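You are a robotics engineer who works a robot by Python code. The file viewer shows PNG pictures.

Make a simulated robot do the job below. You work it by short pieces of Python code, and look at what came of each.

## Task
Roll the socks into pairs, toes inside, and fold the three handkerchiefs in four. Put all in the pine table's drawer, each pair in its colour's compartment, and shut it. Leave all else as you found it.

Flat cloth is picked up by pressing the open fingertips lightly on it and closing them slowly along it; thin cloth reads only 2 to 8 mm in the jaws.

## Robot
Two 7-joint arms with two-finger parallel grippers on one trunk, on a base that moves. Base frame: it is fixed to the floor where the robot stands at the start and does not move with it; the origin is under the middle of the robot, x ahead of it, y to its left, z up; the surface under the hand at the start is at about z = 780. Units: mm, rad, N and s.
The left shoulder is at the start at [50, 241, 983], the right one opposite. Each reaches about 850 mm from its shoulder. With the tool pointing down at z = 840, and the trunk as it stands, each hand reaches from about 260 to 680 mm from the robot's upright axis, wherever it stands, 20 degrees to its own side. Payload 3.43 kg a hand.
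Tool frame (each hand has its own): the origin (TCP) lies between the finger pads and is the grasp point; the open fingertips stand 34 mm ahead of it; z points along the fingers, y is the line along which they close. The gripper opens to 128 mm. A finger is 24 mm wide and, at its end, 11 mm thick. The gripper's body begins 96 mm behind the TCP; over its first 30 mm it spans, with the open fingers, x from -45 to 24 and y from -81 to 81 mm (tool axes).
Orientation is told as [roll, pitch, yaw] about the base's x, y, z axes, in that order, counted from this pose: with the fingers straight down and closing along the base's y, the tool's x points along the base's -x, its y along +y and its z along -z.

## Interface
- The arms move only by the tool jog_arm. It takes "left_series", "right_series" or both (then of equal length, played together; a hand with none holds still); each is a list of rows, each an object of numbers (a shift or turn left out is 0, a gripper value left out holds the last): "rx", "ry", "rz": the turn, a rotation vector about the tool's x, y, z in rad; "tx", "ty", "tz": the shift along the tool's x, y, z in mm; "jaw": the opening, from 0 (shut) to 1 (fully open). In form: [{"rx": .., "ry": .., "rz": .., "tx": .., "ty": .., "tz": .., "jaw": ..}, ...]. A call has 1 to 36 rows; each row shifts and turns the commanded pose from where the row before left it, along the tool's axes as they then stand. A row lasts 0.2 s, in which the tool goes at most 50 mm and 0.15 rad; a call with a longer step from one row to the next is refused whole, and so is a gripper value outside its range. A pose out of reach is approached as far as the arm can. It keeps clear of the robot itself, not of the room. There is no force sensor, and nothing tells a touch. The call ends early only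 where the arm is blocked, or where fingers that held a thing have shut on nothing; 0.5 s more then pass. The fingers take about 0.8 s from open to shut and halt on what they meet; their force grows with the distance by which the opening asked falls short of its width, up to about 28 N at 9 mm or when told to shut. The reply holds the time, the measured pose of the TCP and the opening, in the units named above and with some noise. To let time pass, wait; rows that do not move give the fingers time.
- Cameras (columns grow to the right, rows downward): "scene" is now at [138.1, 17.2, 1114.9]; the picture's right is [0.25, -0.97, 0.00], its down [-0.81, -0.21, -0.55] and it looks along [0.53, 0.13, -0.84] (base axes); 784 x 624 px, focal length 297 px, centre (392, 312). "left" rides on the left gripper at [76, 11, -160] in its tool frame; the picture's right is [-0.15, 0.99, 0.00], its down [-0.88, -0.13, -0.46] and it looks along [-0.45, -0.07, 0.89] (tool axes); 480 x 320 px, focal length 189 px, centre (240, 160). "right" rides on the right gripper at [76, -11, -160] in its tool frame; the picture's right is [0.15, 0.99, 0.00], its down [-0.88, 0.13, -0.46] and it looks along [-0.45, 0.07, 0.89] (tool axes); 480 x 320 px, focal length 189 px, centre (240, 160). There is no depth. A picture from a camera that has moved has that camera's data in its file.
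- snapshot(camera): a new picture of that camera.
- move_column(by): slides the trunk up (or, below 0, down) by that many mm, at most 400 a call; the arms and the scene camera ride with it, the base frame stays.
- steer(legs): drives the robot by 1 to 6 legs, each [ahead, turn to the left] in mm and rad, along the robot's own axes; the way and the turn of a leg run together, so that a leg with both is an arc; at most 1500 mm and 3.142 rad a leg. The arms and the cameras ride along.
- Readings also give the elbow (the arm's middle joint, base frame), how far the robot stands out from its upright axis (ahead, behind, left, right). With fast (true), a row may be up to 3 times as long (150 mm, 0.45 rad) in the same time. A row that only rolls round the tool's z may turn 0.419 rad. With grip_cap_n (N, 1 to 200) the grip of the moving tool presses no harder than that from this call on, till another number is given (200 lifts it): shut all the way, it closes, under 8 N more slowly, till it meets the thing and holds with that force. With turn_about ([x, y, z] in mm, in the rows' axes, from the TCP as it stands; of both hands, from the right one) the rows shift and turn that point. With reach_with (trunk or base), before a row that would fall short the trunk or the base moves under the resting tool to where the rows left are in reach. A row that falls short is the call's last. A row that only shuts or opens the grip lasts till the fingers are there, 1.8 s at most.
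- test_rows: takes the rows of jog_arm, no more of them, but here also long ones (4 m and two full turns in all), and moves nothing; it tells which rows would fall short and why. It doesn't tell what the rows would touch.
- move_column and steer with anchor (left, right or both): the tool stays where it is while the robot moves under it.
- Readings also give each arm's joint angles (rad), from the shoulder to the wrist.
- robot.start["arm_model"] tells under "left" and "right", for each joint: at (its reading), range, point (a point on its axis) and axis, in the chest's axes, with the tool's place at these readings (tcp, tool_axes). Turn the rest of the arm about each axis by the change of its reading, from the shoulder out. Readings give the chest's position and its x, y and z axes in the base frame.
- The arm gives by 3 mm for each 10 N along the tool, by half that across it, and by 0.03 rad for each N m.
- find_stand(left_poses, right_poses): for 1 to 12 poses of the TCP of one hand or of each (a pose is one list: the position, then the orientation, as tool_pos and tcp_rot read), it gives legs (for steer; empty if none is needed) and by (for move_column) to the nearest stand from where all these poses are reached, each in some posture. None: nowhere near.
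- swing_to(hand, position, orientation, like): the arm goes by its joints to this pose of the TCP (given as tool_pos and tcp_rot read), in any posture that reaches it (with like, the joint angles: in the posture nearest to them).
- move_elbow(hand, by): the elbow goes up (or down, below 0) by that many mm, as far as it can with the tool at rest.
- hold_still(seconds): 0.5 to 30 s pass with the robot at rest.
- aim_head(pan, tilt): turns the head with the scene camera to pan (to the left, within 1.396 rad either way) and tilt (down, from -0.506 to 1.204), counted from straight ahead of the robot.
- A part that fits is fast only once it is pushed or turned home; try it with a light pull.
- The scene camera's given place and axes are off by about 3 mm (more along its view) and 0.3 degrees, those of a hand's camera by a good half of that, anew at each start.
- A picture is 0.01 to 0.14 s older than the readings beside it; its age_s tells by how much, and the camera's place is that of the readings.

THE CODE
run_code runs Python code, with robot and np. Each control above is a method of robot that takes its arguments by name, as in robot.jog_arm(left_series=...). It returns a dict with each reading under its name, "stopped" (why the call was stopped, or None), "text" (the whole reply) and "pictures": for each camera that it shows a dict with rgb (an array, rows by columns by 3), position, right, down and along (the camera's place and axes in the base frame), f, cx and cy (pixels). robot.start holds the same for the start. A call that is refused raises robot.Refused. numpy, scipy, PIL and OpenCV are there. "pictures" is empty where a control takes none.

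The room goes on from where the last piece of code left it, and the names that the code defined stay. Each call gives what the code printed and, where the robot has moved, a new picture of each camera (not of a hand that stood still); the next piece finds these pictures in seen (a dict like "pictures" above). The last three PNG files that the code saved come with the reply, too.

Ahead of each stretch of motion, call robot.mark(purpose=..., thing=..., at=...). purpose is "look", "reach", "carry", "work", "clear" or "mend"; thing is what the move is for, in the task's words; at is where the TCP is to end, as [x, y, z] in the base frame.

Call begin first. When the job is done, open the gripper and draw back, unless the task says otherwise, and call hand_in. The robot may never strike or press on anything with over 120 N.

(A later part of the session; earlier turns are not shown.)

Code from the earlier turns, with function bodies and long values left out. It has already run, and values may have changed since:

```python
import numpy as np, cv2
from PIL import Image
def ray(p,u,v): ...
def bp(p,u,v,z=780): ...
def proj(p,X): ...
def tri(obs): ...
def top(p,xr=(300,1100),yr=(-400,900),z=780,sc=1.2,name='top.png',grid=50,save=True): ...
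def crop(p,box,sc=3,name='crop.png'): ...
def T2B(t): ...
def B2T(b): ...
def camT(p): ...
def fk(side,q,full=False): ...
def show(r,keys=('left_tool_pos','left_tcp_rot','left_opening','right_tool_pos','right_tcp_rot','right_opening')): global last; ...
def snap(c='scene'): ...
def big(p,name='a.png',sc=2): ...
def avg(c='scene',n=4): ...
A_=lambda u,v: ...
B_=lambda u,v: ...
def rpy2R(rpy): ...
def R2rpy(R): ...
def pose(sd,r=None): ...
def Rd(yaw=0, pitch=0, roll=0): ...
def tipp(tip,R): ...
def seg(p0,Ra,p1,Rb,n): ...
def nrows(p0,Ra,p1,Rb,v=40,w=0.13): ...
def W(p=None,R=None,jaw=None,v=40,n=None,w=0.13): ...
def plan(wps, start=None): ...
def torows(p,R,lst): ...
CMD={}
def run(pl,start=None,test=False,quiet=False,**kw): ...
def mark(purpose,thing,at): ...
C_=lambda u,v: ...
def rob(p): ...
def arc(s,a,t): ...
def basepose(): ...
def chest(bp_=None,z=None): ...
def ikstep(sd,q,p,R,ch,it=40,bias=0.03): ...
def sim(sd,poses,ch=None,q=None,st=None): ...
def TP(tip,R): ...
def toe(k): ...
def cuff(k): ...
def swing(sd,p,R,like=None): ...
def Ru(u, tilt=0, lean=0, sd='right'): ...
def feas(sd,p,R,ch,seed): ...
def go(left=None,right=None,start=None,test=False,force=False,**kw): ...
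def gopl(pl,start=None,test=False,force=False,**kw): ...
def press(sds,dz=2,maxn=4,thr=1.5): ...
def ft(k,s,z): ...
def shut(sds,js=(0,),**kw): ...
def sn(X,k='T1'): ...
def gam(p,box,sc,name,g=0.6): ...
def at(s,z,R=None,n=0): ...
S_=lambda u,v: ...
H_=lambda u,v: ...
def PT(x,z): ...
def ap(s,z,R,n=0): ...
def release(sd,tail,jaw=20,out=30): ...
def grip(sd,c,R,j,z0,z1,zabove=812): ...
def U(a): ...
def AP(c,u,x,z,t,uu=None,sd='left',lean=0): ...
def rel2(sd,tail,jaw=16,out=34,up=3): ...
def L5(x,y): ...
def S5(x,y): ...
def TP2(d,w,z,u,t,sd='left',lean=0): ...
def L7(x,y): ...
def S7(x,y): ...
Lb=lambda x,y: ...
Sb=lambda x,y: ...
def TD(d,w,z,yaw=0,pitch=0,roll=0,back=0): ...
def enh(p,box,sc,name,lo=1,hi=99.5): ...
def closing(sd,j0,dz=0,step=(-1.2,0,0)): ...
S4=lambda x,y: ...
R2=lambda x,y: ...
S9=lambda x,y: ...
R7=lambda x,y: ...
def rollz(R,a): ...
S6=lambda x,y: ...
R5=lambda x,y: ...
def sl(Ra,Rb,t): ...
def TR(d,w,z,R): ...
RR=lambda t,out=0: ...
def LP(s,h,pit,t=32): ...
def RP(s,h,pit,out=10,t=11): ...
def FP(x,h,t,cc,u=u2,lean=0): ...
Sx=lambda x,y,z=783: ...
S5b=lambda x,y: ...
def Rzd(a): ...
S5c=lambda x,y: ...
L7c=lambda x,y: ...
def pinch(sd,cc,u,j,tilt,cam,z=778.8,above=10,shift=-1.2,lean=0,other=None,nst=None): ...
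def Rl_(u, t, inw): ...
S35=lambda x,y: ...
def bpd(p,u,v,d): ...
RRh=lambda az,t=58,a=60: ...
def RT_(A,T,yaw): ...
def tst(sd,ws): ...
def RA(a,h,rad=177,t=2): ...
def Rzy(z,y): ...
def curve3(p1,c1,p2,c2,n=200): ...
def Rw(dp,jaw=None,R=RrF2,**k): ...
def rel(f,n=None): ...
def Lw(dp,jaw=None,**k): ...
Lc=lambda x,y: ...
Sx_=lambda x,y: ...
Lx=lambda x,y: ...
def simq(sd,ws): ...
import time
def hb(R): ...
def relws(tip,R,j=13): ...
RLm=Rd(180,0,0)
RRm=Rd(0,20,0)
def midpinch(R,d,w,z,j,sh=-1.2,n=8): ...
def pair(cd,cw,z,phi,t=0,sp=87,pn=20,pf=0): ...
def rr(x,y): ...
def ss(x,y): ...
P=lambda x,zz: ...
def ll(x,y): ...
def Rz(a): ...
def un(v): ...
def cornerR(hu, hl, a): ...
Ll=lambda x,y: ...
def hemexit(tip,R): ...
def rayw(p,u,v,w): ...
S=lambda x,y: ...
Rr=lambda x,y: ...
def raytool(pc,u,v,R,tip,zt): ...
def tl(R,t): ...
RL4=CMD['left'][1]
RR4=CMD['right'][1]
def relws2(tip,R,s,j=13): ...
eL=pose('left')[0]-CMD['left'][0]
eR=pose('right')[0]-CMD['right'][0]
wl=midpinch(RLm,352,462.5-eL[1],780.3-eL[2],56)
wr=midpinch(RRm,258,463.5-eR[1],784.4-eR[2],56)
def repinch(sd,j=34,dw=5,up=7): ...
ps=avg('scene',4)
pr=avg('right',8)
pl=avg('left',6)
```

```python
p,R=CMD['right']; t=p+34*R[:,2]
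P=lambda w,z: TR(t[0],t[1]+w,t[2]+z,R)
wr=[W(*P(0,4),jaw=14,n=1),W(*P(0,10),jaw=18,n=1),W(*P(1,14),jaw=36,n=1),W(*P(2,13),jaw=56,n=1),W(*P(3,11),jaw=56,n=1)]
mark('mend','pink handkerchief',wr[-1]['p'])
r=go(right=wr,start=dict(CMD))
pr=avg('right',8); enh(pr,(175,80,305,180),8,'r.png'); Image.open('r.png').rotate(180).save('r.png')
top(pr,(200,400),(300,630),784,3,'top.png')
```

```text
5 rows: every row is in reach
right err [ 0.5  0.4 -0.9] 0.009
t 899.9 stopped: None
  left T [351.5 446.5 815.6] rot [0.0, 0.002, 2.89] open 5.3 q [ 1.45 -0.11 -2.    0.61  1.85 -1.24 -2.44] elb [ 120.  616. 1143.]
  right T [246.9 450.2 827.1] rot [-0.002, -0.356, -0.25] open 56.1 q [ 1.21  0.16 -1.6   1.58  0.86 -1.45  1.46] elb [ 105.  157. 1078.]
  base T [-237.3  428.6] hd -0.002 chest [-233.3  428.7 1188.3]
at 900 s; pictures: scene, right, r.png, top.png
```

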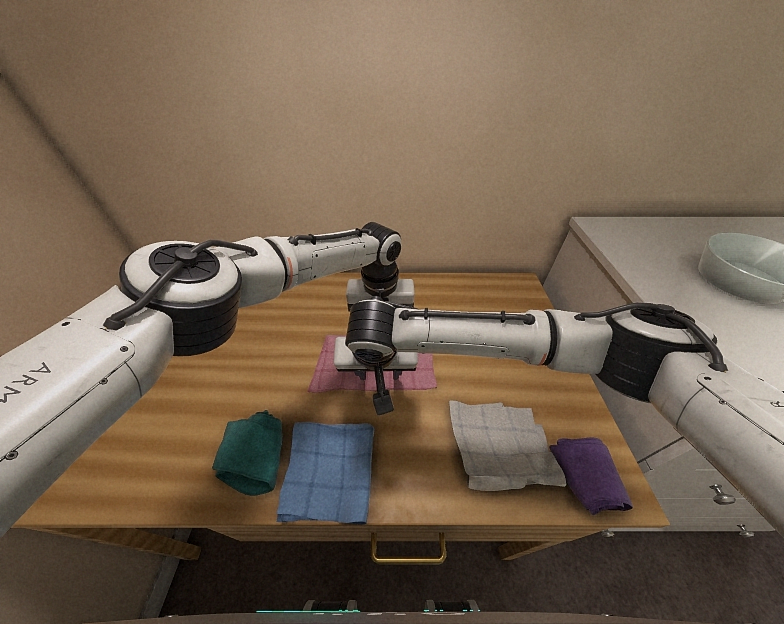

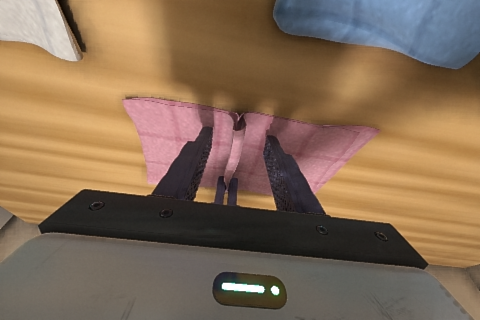

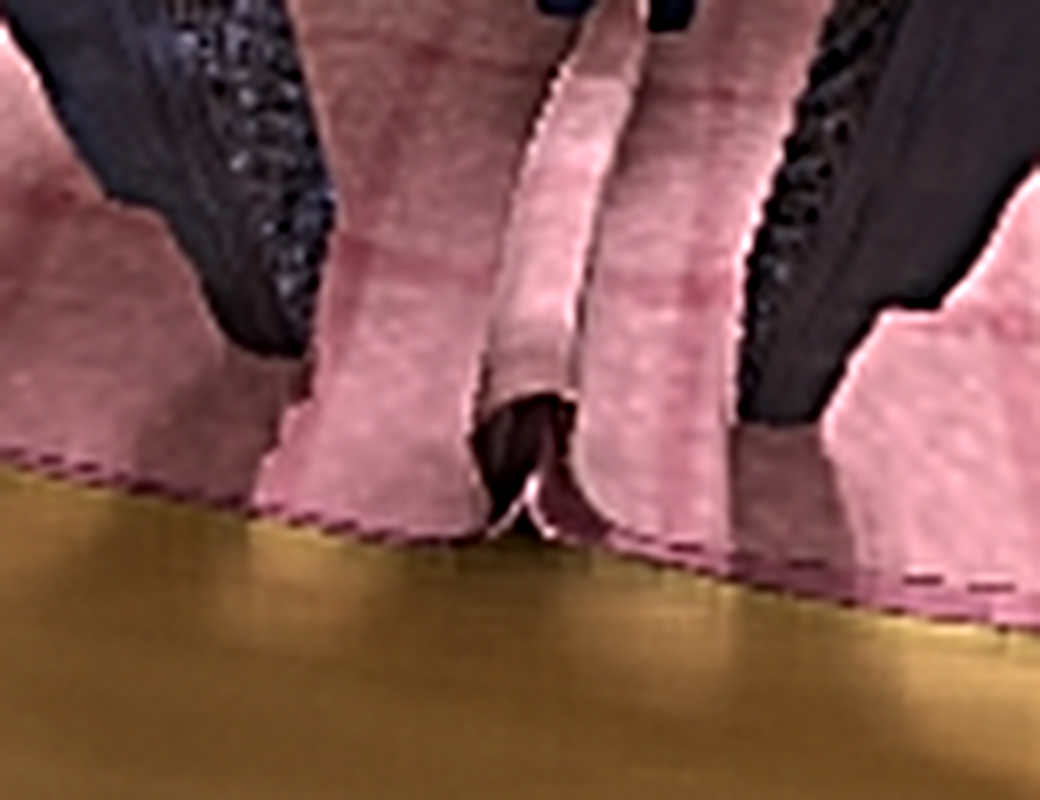

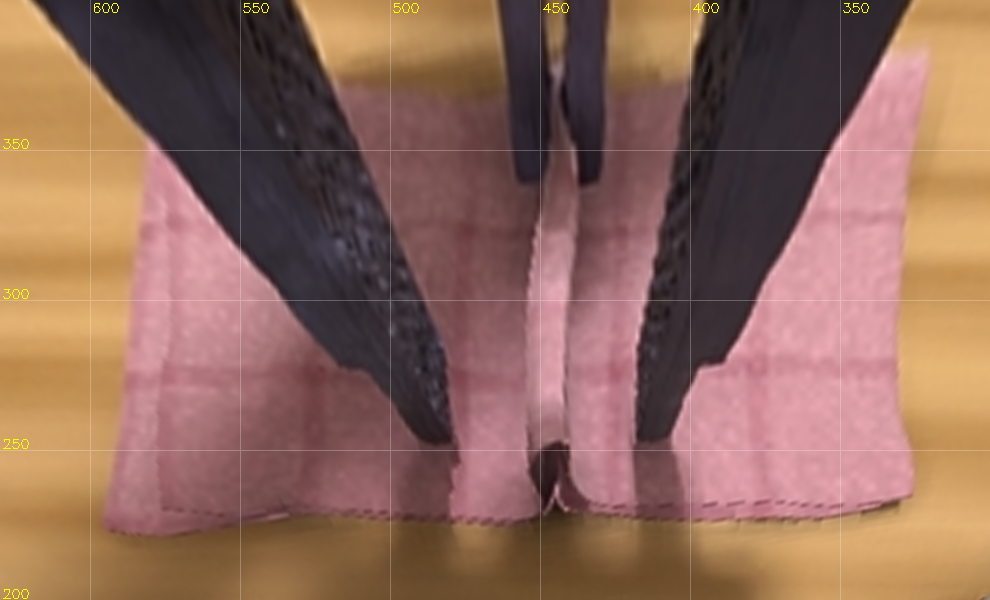

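```python
p,R=CMD['right']; t=p+34*R[:,2]; j=44
P=lambda w,z: TR(t[0],t[1]+w,z,R)
js=list(np.linspace(j,0,7)[1:])+[0,0]
wr=[W(*P(2.4,794),jaw=j,n=1),W(*P(3.7,791),jaw=j,n=1),W(*P(3.7,784.8),jaw=j,n=2)]+[W(*P(3.7-1.2*(i+1),784.8),jaw=jj,n=1) for i,jj in enumerate(js)]
mark('mend','pink handkerchief',wr[-1]['p'])
r=go(right=wr,start=dict(CMD))
pr=avg('right',6); enh(pr,(175,80,305,180),8,'r.png'); Image.open('r.png').rotate(180).save('r.png')
top(pr,(200,400),(300,630),784,3,'top.png')
```

```text
12 rows: every row is in reach
right err [1.2 1.9 1.7] 0.014
t 902.8 stopped: None
  left T [351.3 446.5 815.7] rot [0.0, 0.002, 2.89] open 5.3 q [ 1.45 -0.11 -2.    0.61  1.85 -1.24 -2.44] elb [ 120.  616. 1143.]
  right T [247.5 445.8 818.4] rot [0.007, -0.358, -0.251] open 2.7 q [ 1.19  0.18 -1.6   1.58  0.84 -1.43  1.46] elb [ 103.  151. 1073.]
  base T [-237.3  428.6] hd -0.002 chest [-233.6  428.8 1188.3]
at 903 s; pictures: scene, right, r.png, top.png
```

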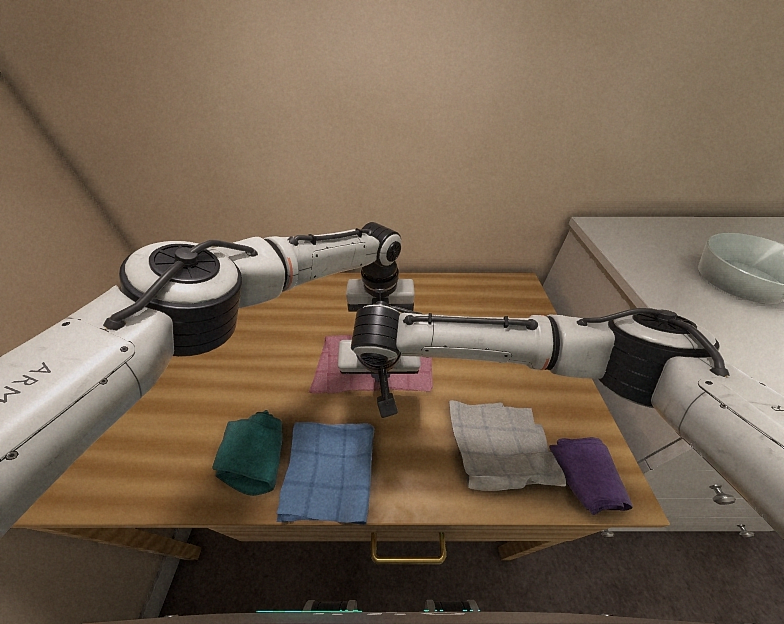

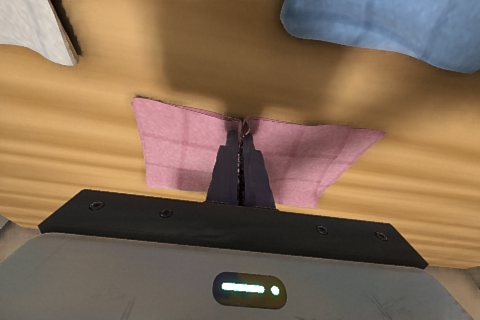

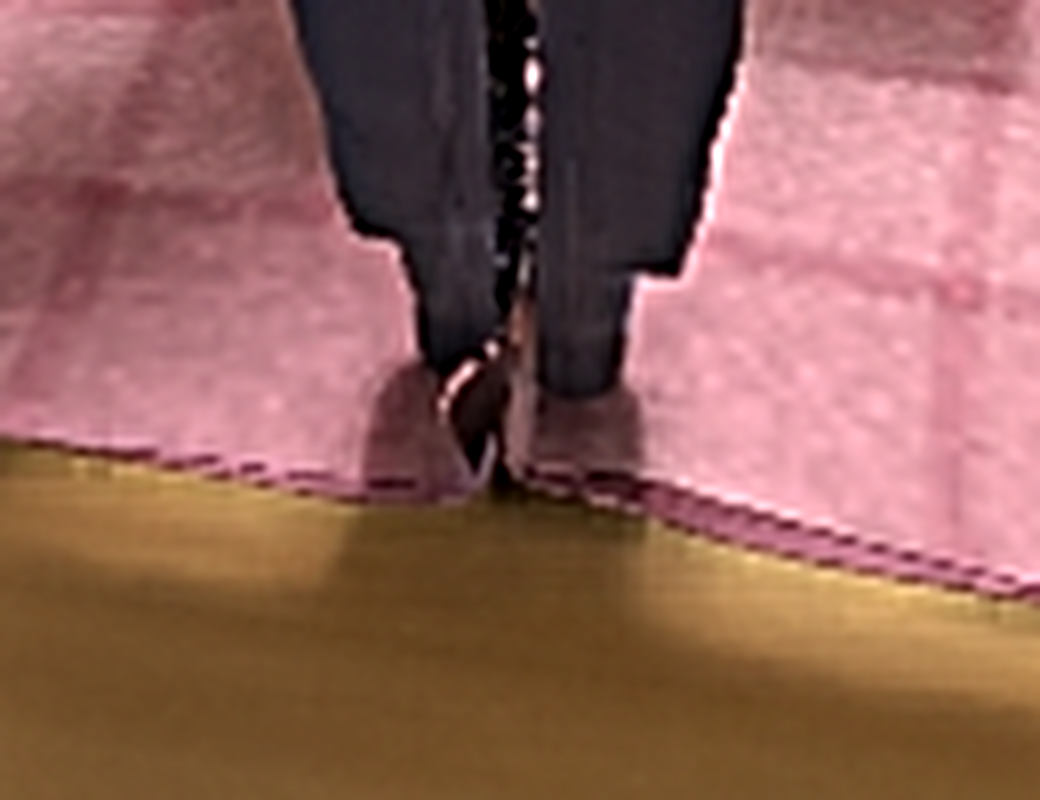

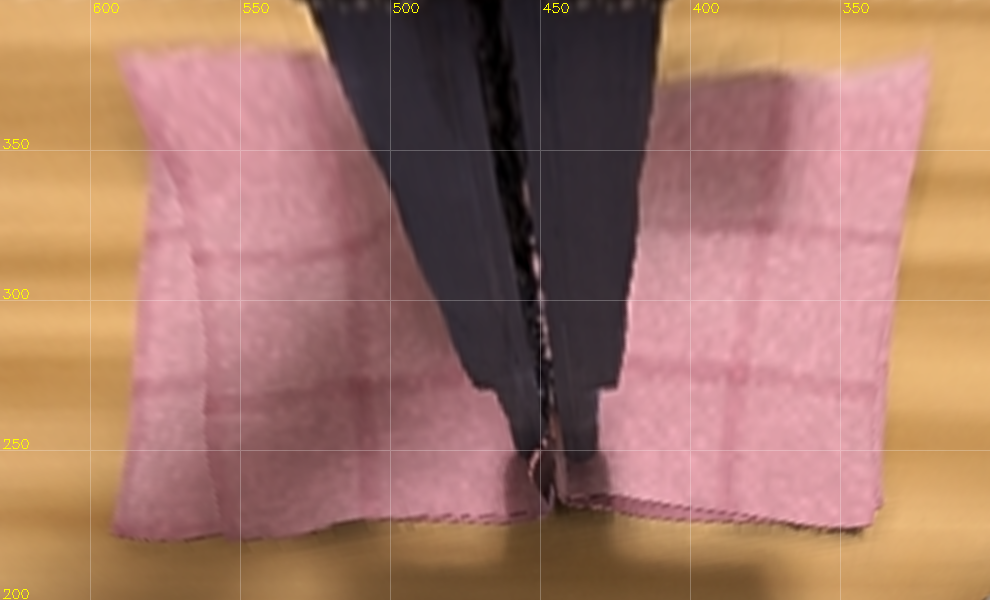

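```python
p,R=CMD['right']; t=p+34*R[:,2]; t0=t.copy()
js=np.linspace(2.7,44,7)[1:]
wr=[W(*TR(t[0],t[1]+(jj-2.7)/2*0.85,t[2]+0.2,R),jaw=jj,n=1) for jj in js]
wr+=[W(*TR(t[0],t[1]+(44-2.7)/2*0.85+1.3,t[2]+0.2,R),jaw=46,n=1)]
mark('mend','pink handkerchief',wr[-1]['p'])
r=go(right=wr,start=dict(CMD))
pr=avg('right',6); enh(pr,(175,80,305,180),8,'r.png'); Image.open('r.png').rotate(180).save('r.png')
top(pr,(200,400),(300,630),784,3,'top.png')
```

```text
7 rows: every row is in reach
right err [1.2 0.3 1.4] 0.008
t 904.8 stopped: None
  left T [351.3 446.4 815.7] rot [0.0, 0.002, 2.89] open 5.3 q [ 1.45 -0.11 -2.    0.61  1.85 -1.24 -2.44] elb [ 120.  616. 1143.]
  right T [247.6 463.  818.3] rot [-0.002, -0.356, -0.253] open 46.2 q [ 1.19  0.11 -1.6   1.52  0.84 -1.44  1.46] elb [ 103.  171. 1072.]
  base T [-237.3  428.6] hd -0.002 chest [-233.7  428.6 1188.3]
at 905 s; pictures: scene, right, r.png, top.png
```

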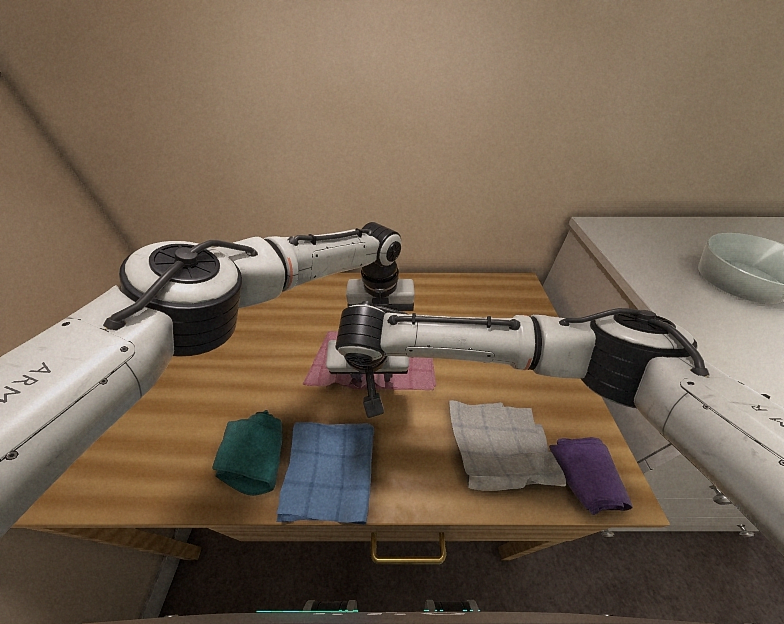

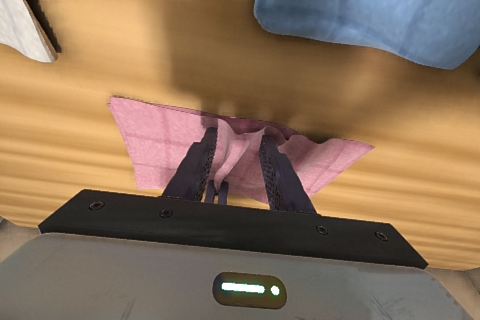

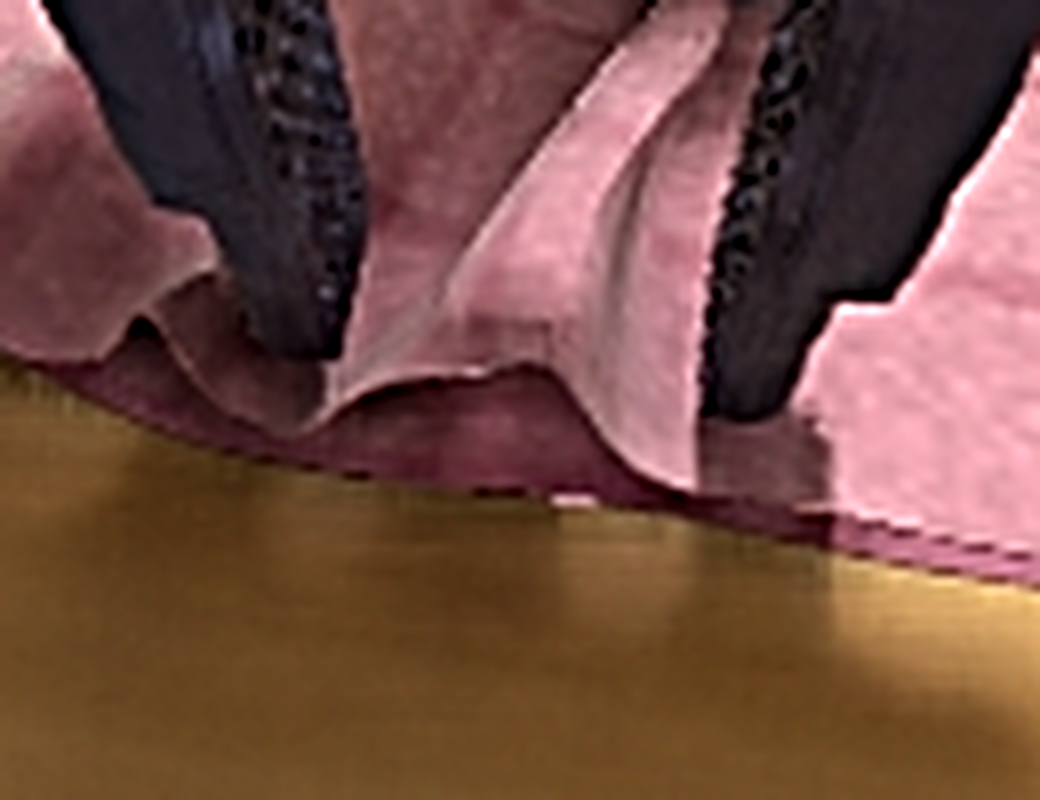

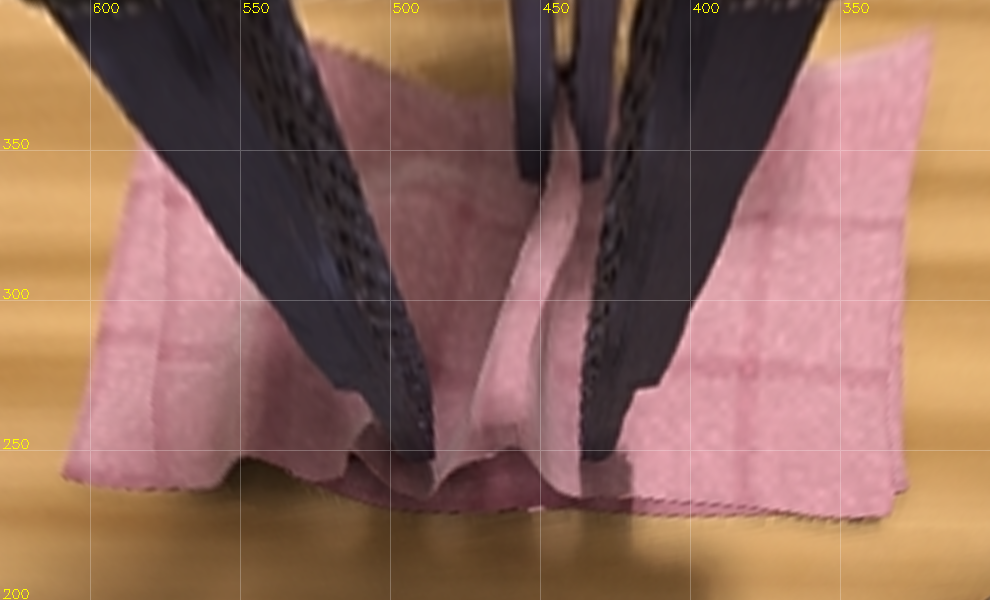

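```python
p,R=CMD['right']; t=p+34*R[:,2]
pL,RL=CMD['left']; tl_=pL+34*RL[:,2]
wr=[W(*TR(t[0],t[1],t[2]+8,R),jaw=46,n=1),W(*TR(t[0],t[1]+2,t[2]+22,R),jaw=50,n=1)]+[W(*TR(t[0]-1*i,t[1]+2+3.4*i,t[2]+24,R),jaw=50+7*i,n=1) for i in range(1,8)]
js=[0,0]+list(np.linspace(5,56,8)[1:])
wl=[W(*TR(tl_[0]-1.2*max(i-1,0),tl_[1],tl_[2]+0.5,RL),jaw=jj,n=1) for i,jj in enumerate(js)]
mark('mend','pink handkerchief',wr[-1]['p'])
r=go(left=wl,right=wr,start=dict(CMD))
pr=avg('right',6); big(pr,'r.png',2)
top(pr,(190,400),(300,660),784,3,'top.png')
```

```text
9 rows: every row is in reach
left err [ 1.  -1.   2.2] 0.006
right err [ 0.7  0.2 -1.6] 0.008
t 907.1 stopped: None
  left T [344.6 445.4 815.6] rot [0.002, 0.003, 2.89] open 55.6 q [ 1.46 -0.08 -2.    0.69  1.83 -1.22 -2.39] elb [ 123.  625. 1148.]
  right T [240.1 488.8 839.3] rot [-0.002, -0.356, -0.253] open 99.3 q [ 1.22  0.04 -1.58  1.5   0.87 -1.49  1.48] elb [ 107.  193. 1081.]
  base T [-237.3  428.6] hd -0.002 chest [-233.2  428.7 1189.1]
at 907 s; pictures: scene, right, left, r.png, top.png
```

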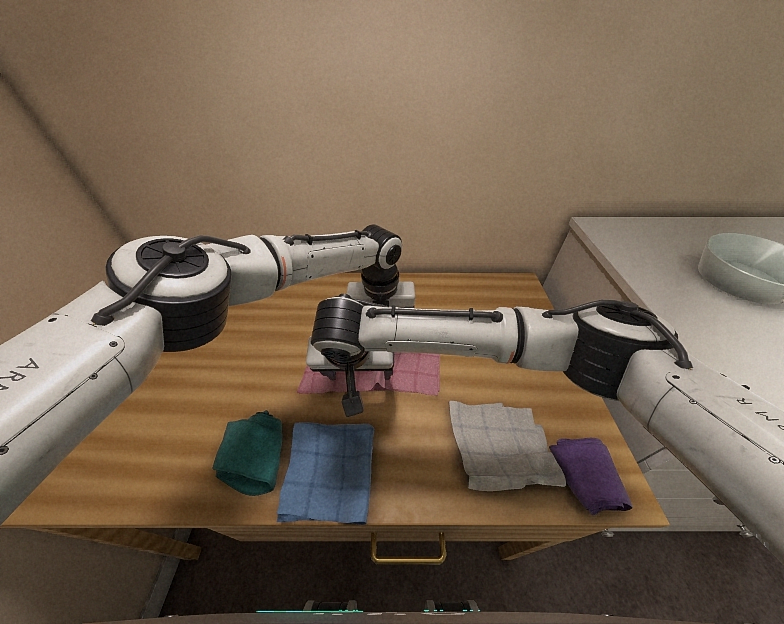

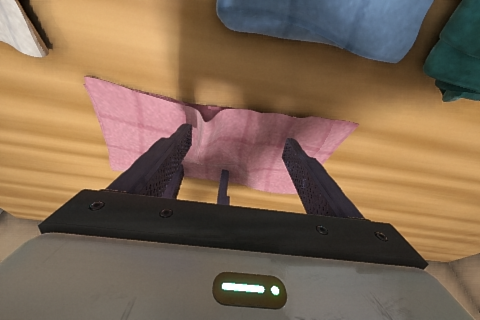

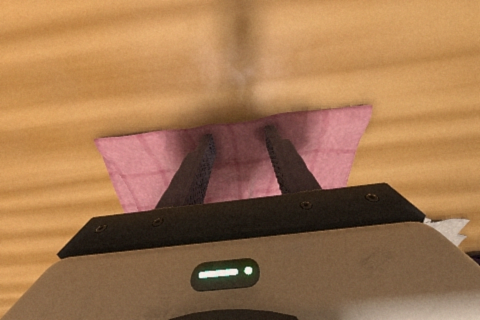

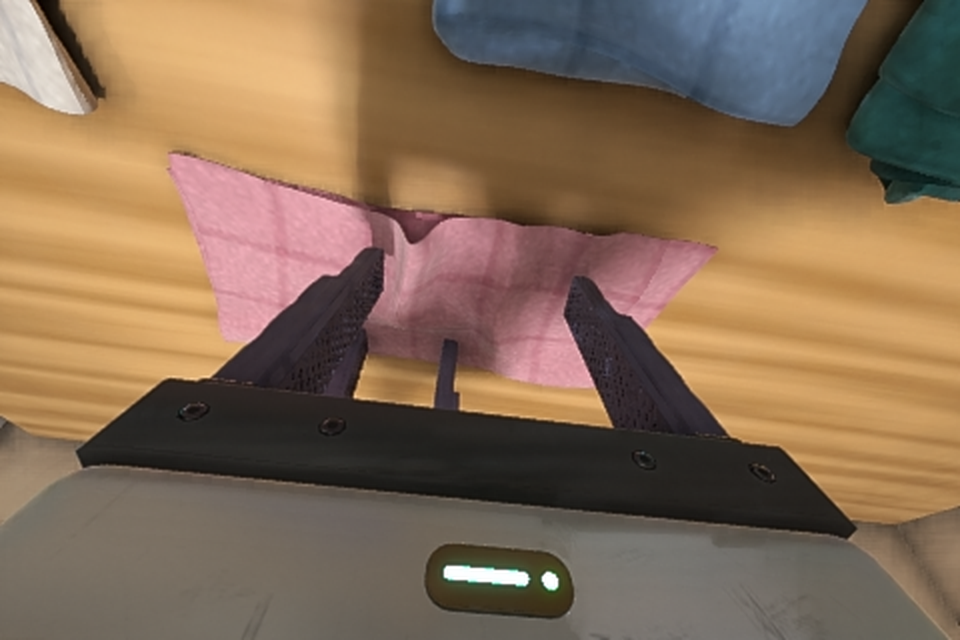

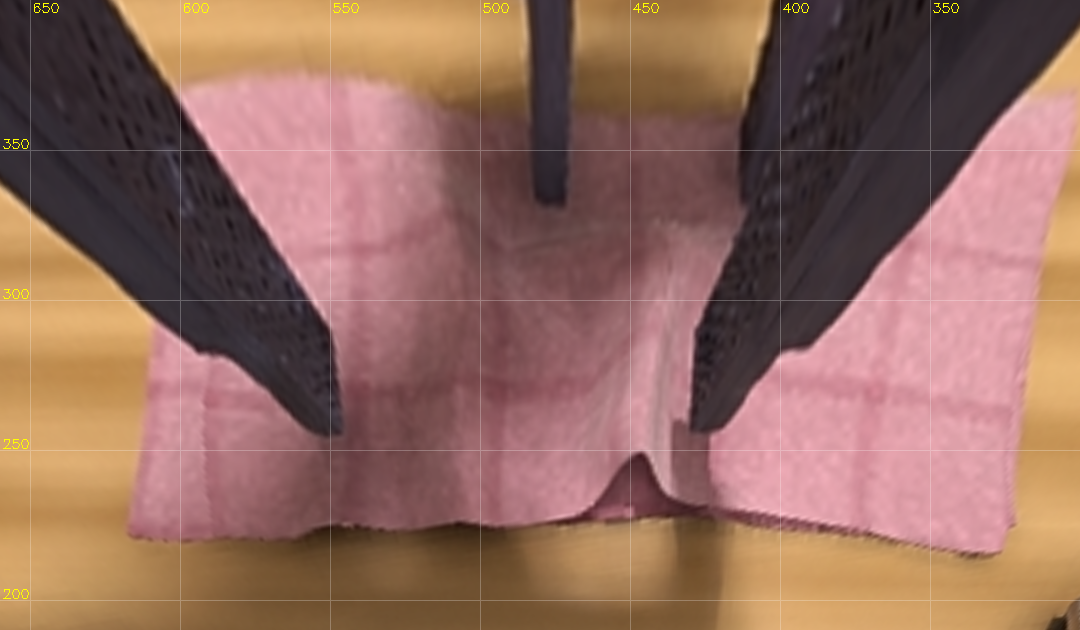

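```python
R=RRm
wr=[W(*TR(255,474,796,R),jaw=99,v=10),W(*TR(255,474,785.6,R),jaw=99,v=5)]
js=np.linspace(99,128,6)[1:]
wr+=[W(*TR(255,474+(jj-99)/2,785.6,R),jaw=jj,n=1) for jj in js]+[W(*TR(255,490,785.6,R),jaw=128,n=1),W(*TR(255,490,795,R),jaw=128,n=1),W(*TR(256,484,806,R),jaw=110,n=1)]
mark('mend','pink handkerchief',wr[-1]['p'])
r=go(right=wr,start=dict(CMD))
pr=avg('right',6); big(pr,'r.png',2)
top(pr,(190,400),(300,660),784,3,'top.png')
pl=avg('left',4); top(pl,(190,400),(300,660),784,3,'l.png')
```

```text
13 rows: every row is in reach
right err [ 0.6  0.  -1.7] 0.007
t 910.4 stopped: None
  left T [343.8 445.4 815.6] rot [0.0, 0.002, 2.89] open 55.6 q [ 1.47 -0.08 -2.    0.69  1.83 -1.22 -2.38] elb [ 123.  626. 1148.]
  right T [245.  484.  836.2] rot [-0.002, -0.354, -0.251] open 109.8 q [ 1.22  0.05 -1.59  1.49  0.87 -1.47  1.47] elb [ 108.  190. 1082.]
  base T [-237.3  428.6] hd -0.002 chest [-233.3  428.6 1188.9]
at 910 s; pictures: scene, right, r.png, top.png, l.png
```

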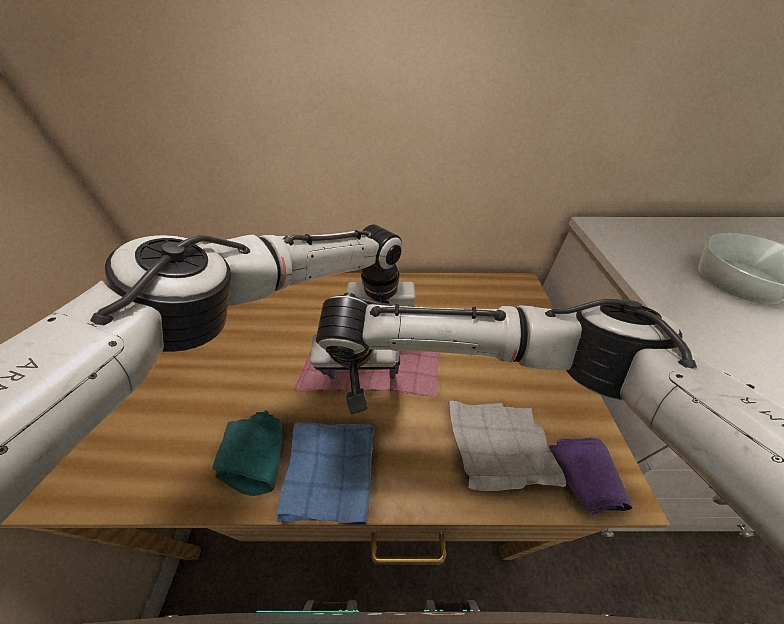

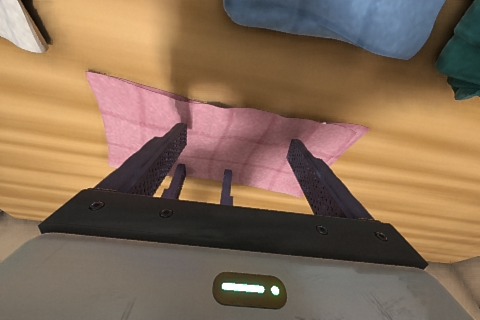

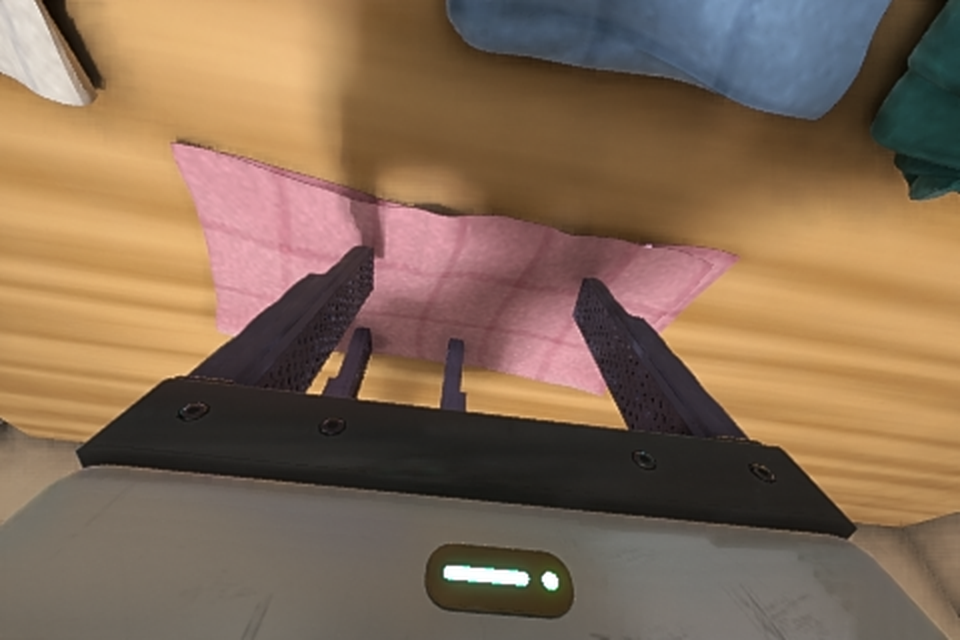

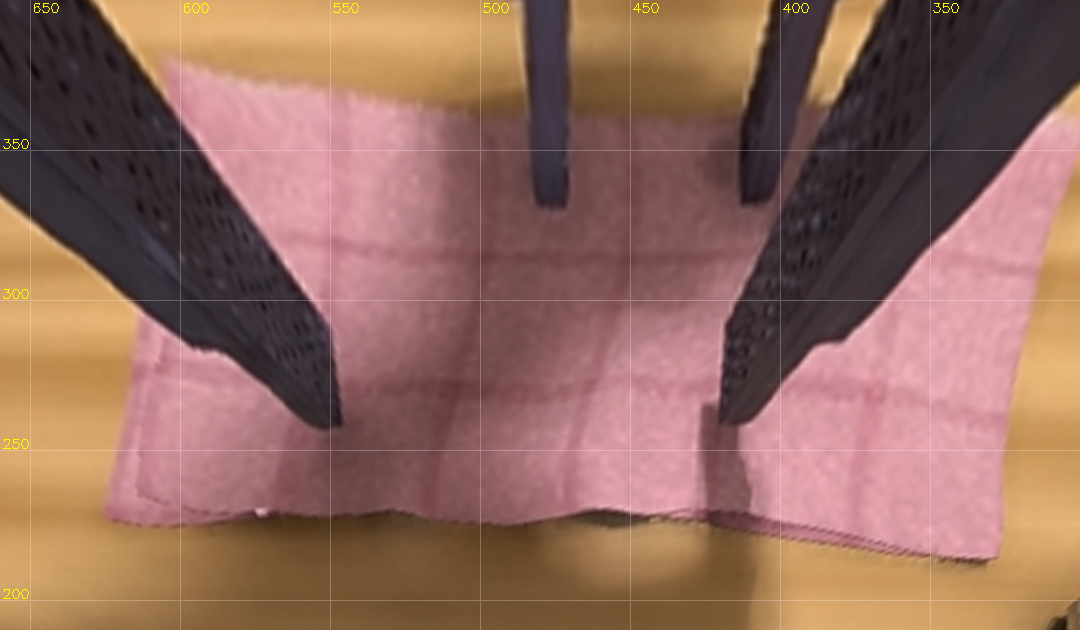

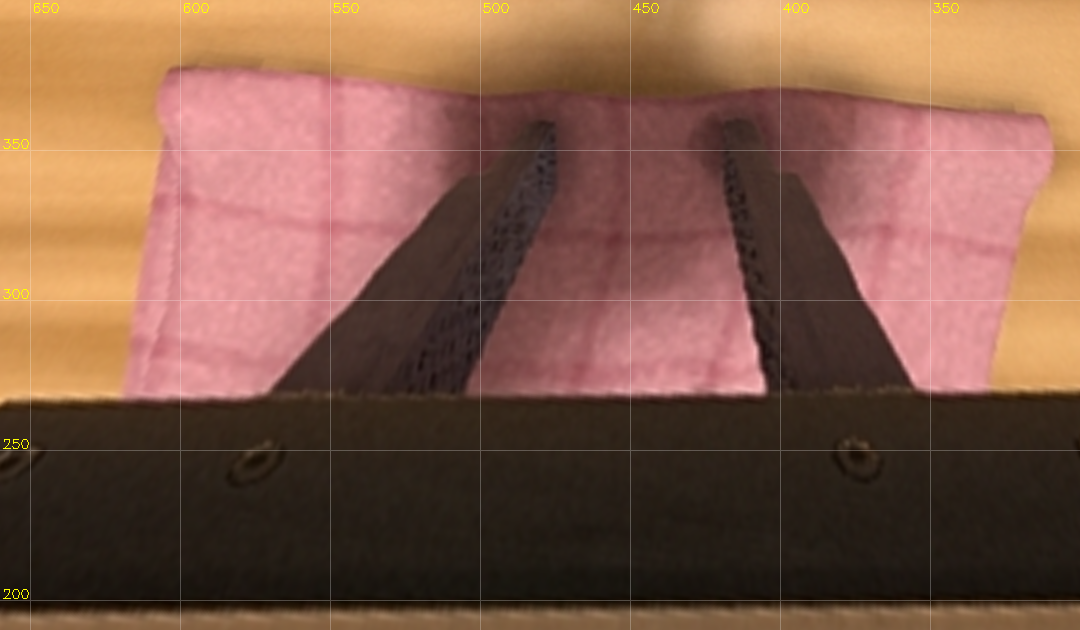

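```python
RLm2=Rd(172,0,0); RRm2=Rd(-8,20,0)
tl_=CMD['left'][0]+34*CMD['left'][1][:,2]
wl=[W(*TR(tl_[0],tl_[1],792,RLm),jaw=56,v=8),W(*TR(346,439,795,RLm2),jaw=56,v=8)]
wr=[W(*TR(257,470,804,RRm),jaw=80,v=10),W(*TR(257,454,799,RRm2),jaw=56,v=10)]
mark('mend','pink handkerchief',wr[-1]['p'])
r=go(left=wl,right=wr,start=dict(CMD))
pr=avg('right',6); pl=avg('left',6)
def topm(p,sd,xr,yr,sc):
    o=top(p,xr,yr,786,sc,save=False,grid=10).copy()
    pp,R=pose(sd); t=pp+34*R[:,2]
    c=(int((yr[1]-t[1])*sc),int((xr[1]-t[0])*sc)); cv2.circle(o,c,4,(0,255,0),-1); return o
a=topm(pr,'right',(215,295),(410,510),7); b=topm(pl,'left',(305,385),(395,495),7)
im=np.hstack([a,b]); Image.fromarray(im).save('top.png')
for p_,xr,yr in ((pr,(235,260),(435,480)),(pl,(335,360),(420,465))):
    o=top(p_,xr,yr,786,2,save=False,grid=0).astype(float); prof=(o[...,1]/o[...,0]).mean(0); ws=yr[1]-np.arange(len(prof))/2
    print(ws[np.argsort(prof)[:6]])
```

```text
4 rows: every row is in reach
left err [-0.6 -0.2  0.5] 0.003
right err [ 1.3  0.3 -1.3] 0.011
t 911.7 stopped: None
  left T [345.4 438.8 829.5] rot [0.002, 0.002, 2.745] open 55.9 q [ 1.48 -0.09 -1.97  0.68  1.82 -1.26 -2.53] elb [ 123.  622. 1153.]
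  right T [246.8 455.9 829.6] rot [0.0, -0.356, -0.387] open 55.9 q [ 1.2   0.11 -1.57  1.53  0.84 -1.51  1.58] elb [ 105.  174. 1075.]
  base T [-237.3  428.6] hd -0.002 chest [-233.   428.6 1188.9]
[470.5 470.  469.5 471.  469.  471.5]
[453.  452.5 453.5 452.  454.  454.5]
at 912 s; pictures: scene, right, left, top.png
```

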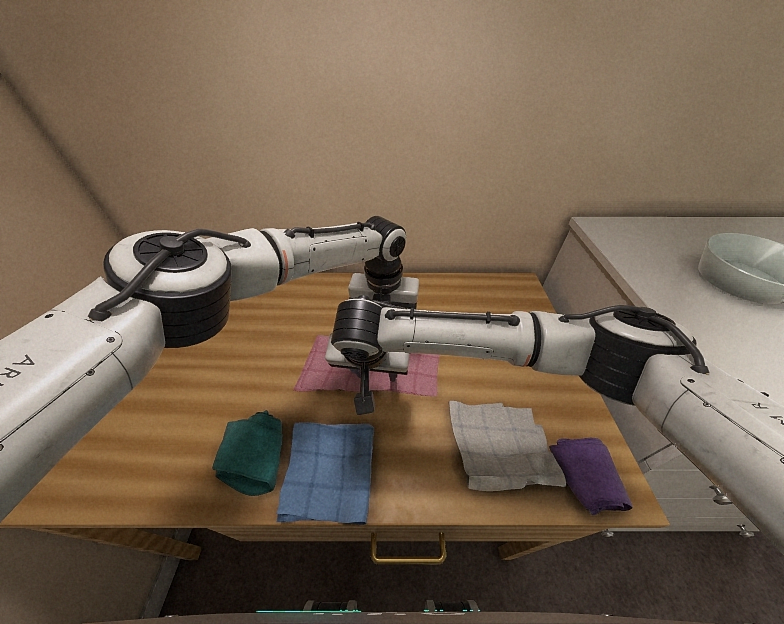

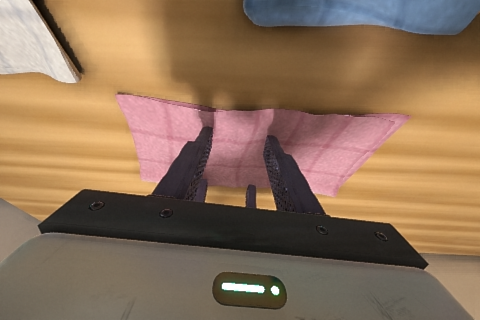

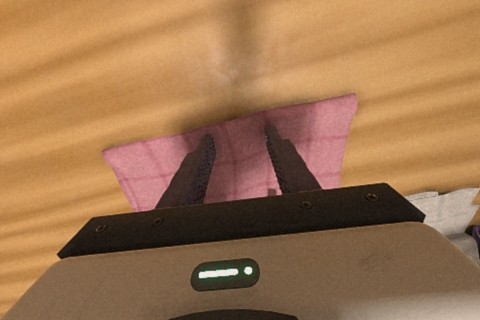

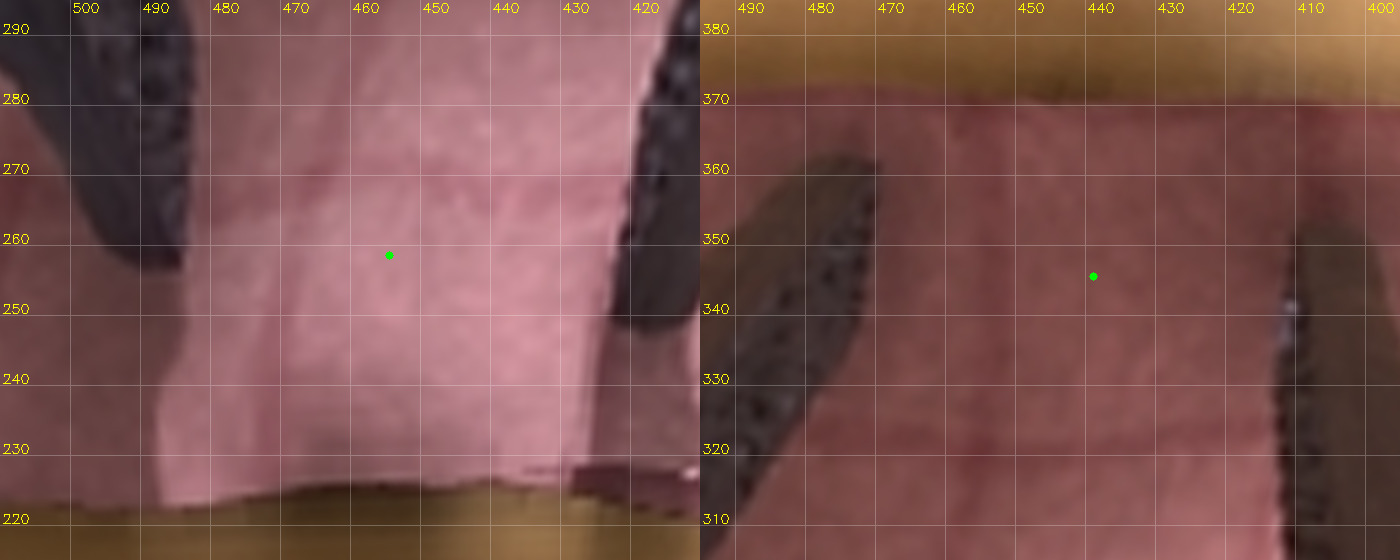

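```python
def midpinch2(R,d,w,z,j,u=172,sh=1.2,n=7,above=7):
    js=list(np.linspace(j,0,n+1)[1:])+[0,0]; e=U(u)
    ws=[W(*TR(d,w,z+above,R),jaw=j,v=10),W(*TR(d,w,z,R),v=4)]
    ws+=[W(*TR(d+e[0]*sh*(i+1),w+e[1]*sh*(i+1),z-0.1,R),jaw=jj,n=1) for i,jj in enumerate(js)]
    return ws
wl=midpinch2(RLm2,347,439.5,779.0,56); wr=midpinch2(RRm2,258,456.6,784.9,56)
mark('work','pink handkerchief',[336,441,815])
r=go(left=wl,right=wr,start=dict(CMD))
pr=avg('right',6); enh(pr,(175,80,305,180),8,'r.png'); Image.open('r.png').rotate(180).save('r.png')
top(pr,(190,400),(300,630),784,3,'top.png')
```

```text
12 rows: every row is in reach
left err [-0.4 -1.   2.8] 0.003
right err [3.1 0.1 2.1] 0.015
t 914.3 stopped: None
  left T [335.9 440.  815.7] rot [-0.002, 0.002, 2.744] open 4.1 q [ 1.46 -0.07 -1.97  0.74  1.79 -1.23 -2.49] elb [ 123.  629. 1148.]
  right T [238.9 459.8 818.8] rot [0.004, -0.363, -0.394] open 3.1 q [ 1.17  0.1  -1.59  1.53  0.81 -1.51  1.61] elb [ 101.  176. 1067.]
  base T [-237.3  428.6] hd -0.002 chest [-233.6  428.6 1189. ]
at 914 s; pictures: scene, right, left, r.png, top.png
```

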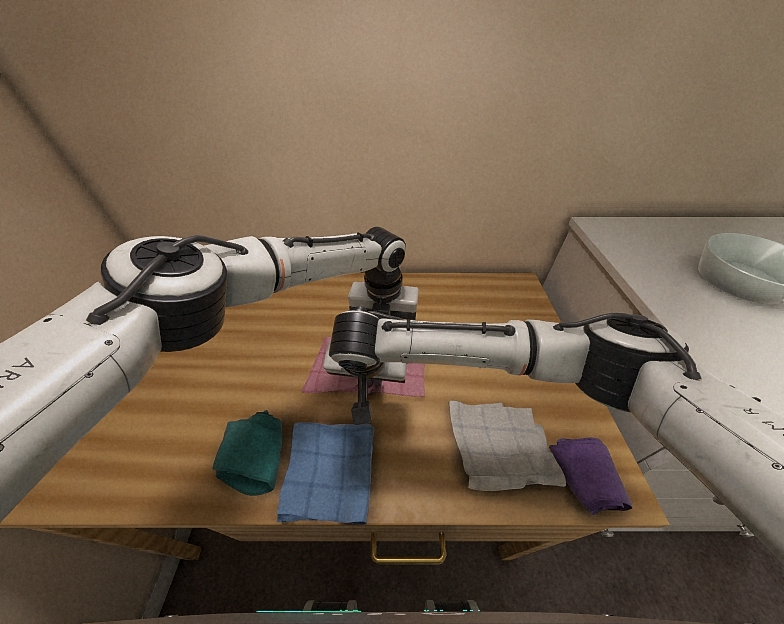

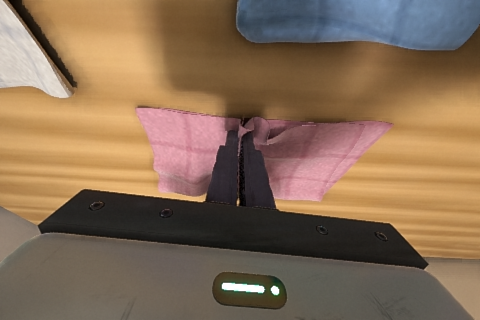

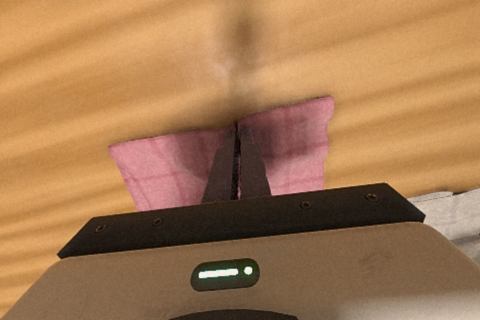

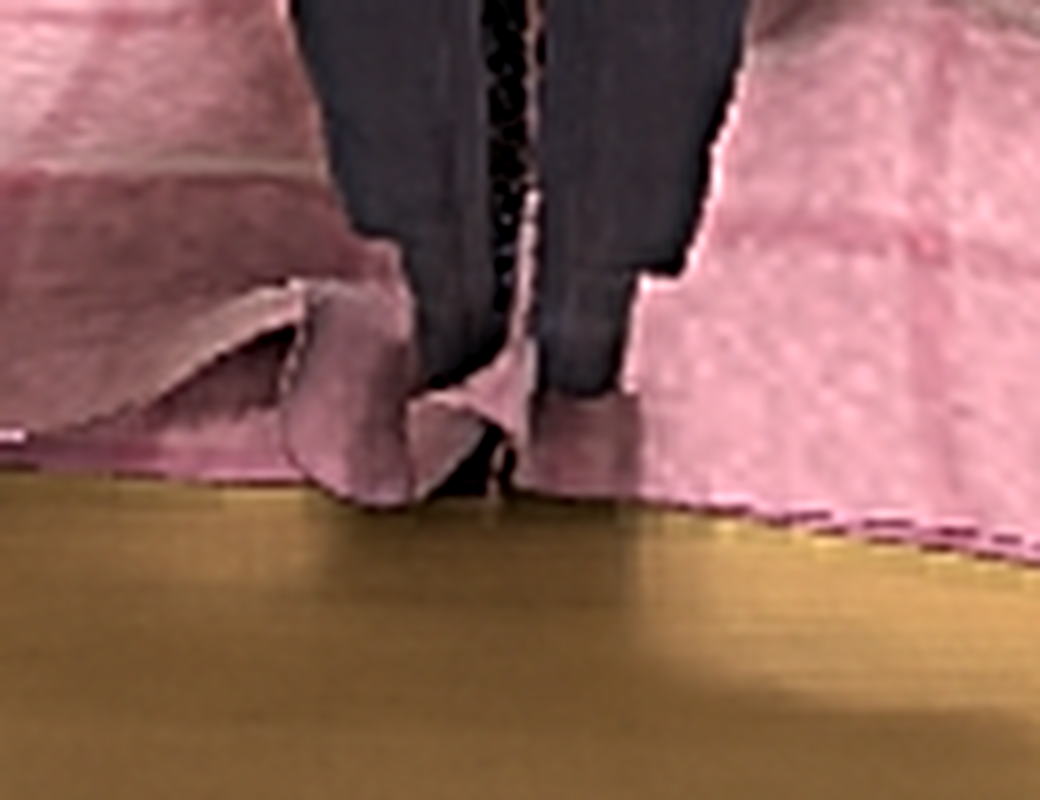

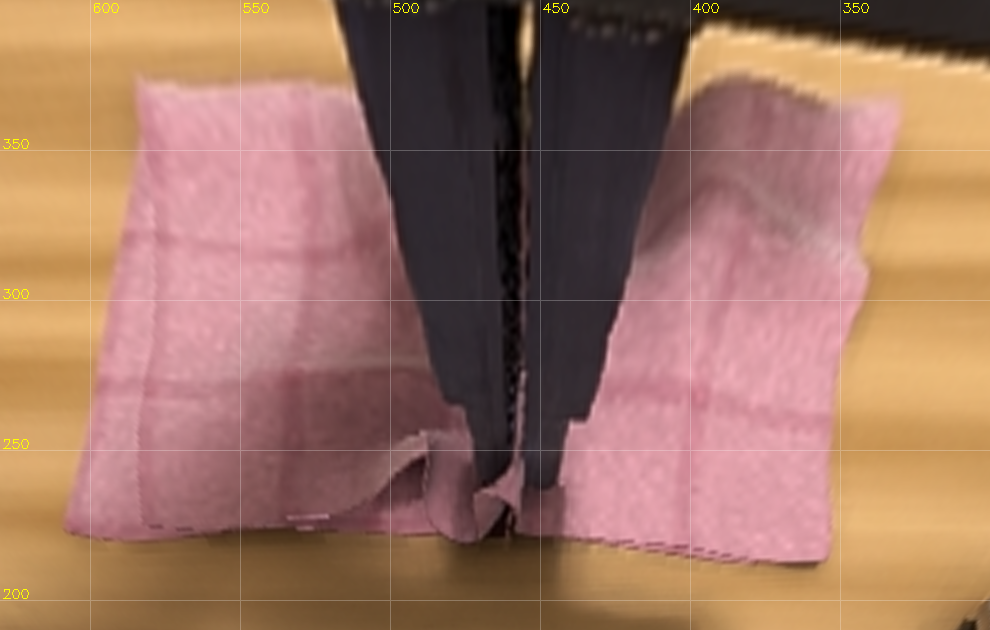

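```python
pa=[(293,449,792,-10,0),(291,448,840,-9,0),(288,444,900,-6,0),(284,436,945,6,0),(280,420,952,35,0),(276,400,952,68,0),(272,390,948,88,0)]
pb=[(256,389,931,90,0),(228,389,921,90,1),(198,389,908,90,3),(168,389,882,90,6),(135,389,850,90,9),(105,389,822,90,11),(78,389,803,90,13),(62,389,797,90,14)]
def PW(path,v,sp=88,w=0.11): return [W(*pair(*p,sp=sp)[0],v=v,w=w) for p in path],[W(*pair(*p,sp=sp)[1],v=v,w=w) for p in path]
wl,wr=PW(pa,18); wl[0]['v']=wr[0]['v']=6
wl2,wr2=PW(pb,16)
print(tst('left',wl+wl2),tst('right',wr+wr2))
print(simq('left',wl+wl2),simq('right',wr+wr2))
r=go(left=wl,right=wr,start=dict(CMD),test=True)
if 'short' not in r['text']:
    mark('work','pink handkerchief',wl[-1]['p'])
    r=go(left=wl,right=wr,start=dict(CMD)); time.sleep(0.8)
    pl=avg('left',3); pr=avg('right',3)
    gam(pl,(160,40,320,200),5,'l.png',0.9); gam(pr,(160,20,320,180),5,'r.png',0.9)
    ps=avg('scene',3); gam(ps,(350,280,490,400),7,'a.png',0.7)
```

```text
(49, 'left hand would fall short: row 16, 17, 18, 19, 20, 21, 22, 23, 24, 25 (row 16: the arm would meet the other arm; short by 9.0 mm and 0.0 rad; another posture of the arm reaches the last pose; with reach_with the robot looks for a place from which the rows are in reach)') (48, 'every row is in reach')
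[ 1.63920487  0.03947245 -2.09979957  2.15375205  1.10791086 -1.24146878
  0.67126677] [ 0.97267527  0.91594868 -1.62975626  2.4603717   0.67843447 -1.17758804
  0.00975749]
28 rows: every row is in reach
28 rows: every row is in reach
left err [-0.3 -0.1  0.8] 0.006
right err [ 1.4 -0.  -2.2] 0.004
t 920.4 stopped: None
  left T [273.2 433.9 982.8] rot [0.0, -0.004, -1.857] open 3.9 q [ 1.95  0.08 -2.05  1.28  2.08 -1.28 -0.56] elb [ 110.  675. 1293.]
  right T [271.5 334.4 981.7] rot [-0.002, -0.352, 1.283] open 3.1 q [ 1.38  0.6  -1.25  1.58  1.6  -1.49 -0.59] elb [  78.   27. 1143.]
  base T [-237.3  428.6] hd -0.002 chest [-232.9  428.7 1188.3]
at 921 s; pictures: scene, right, left, l.png, r.png, a.png
```

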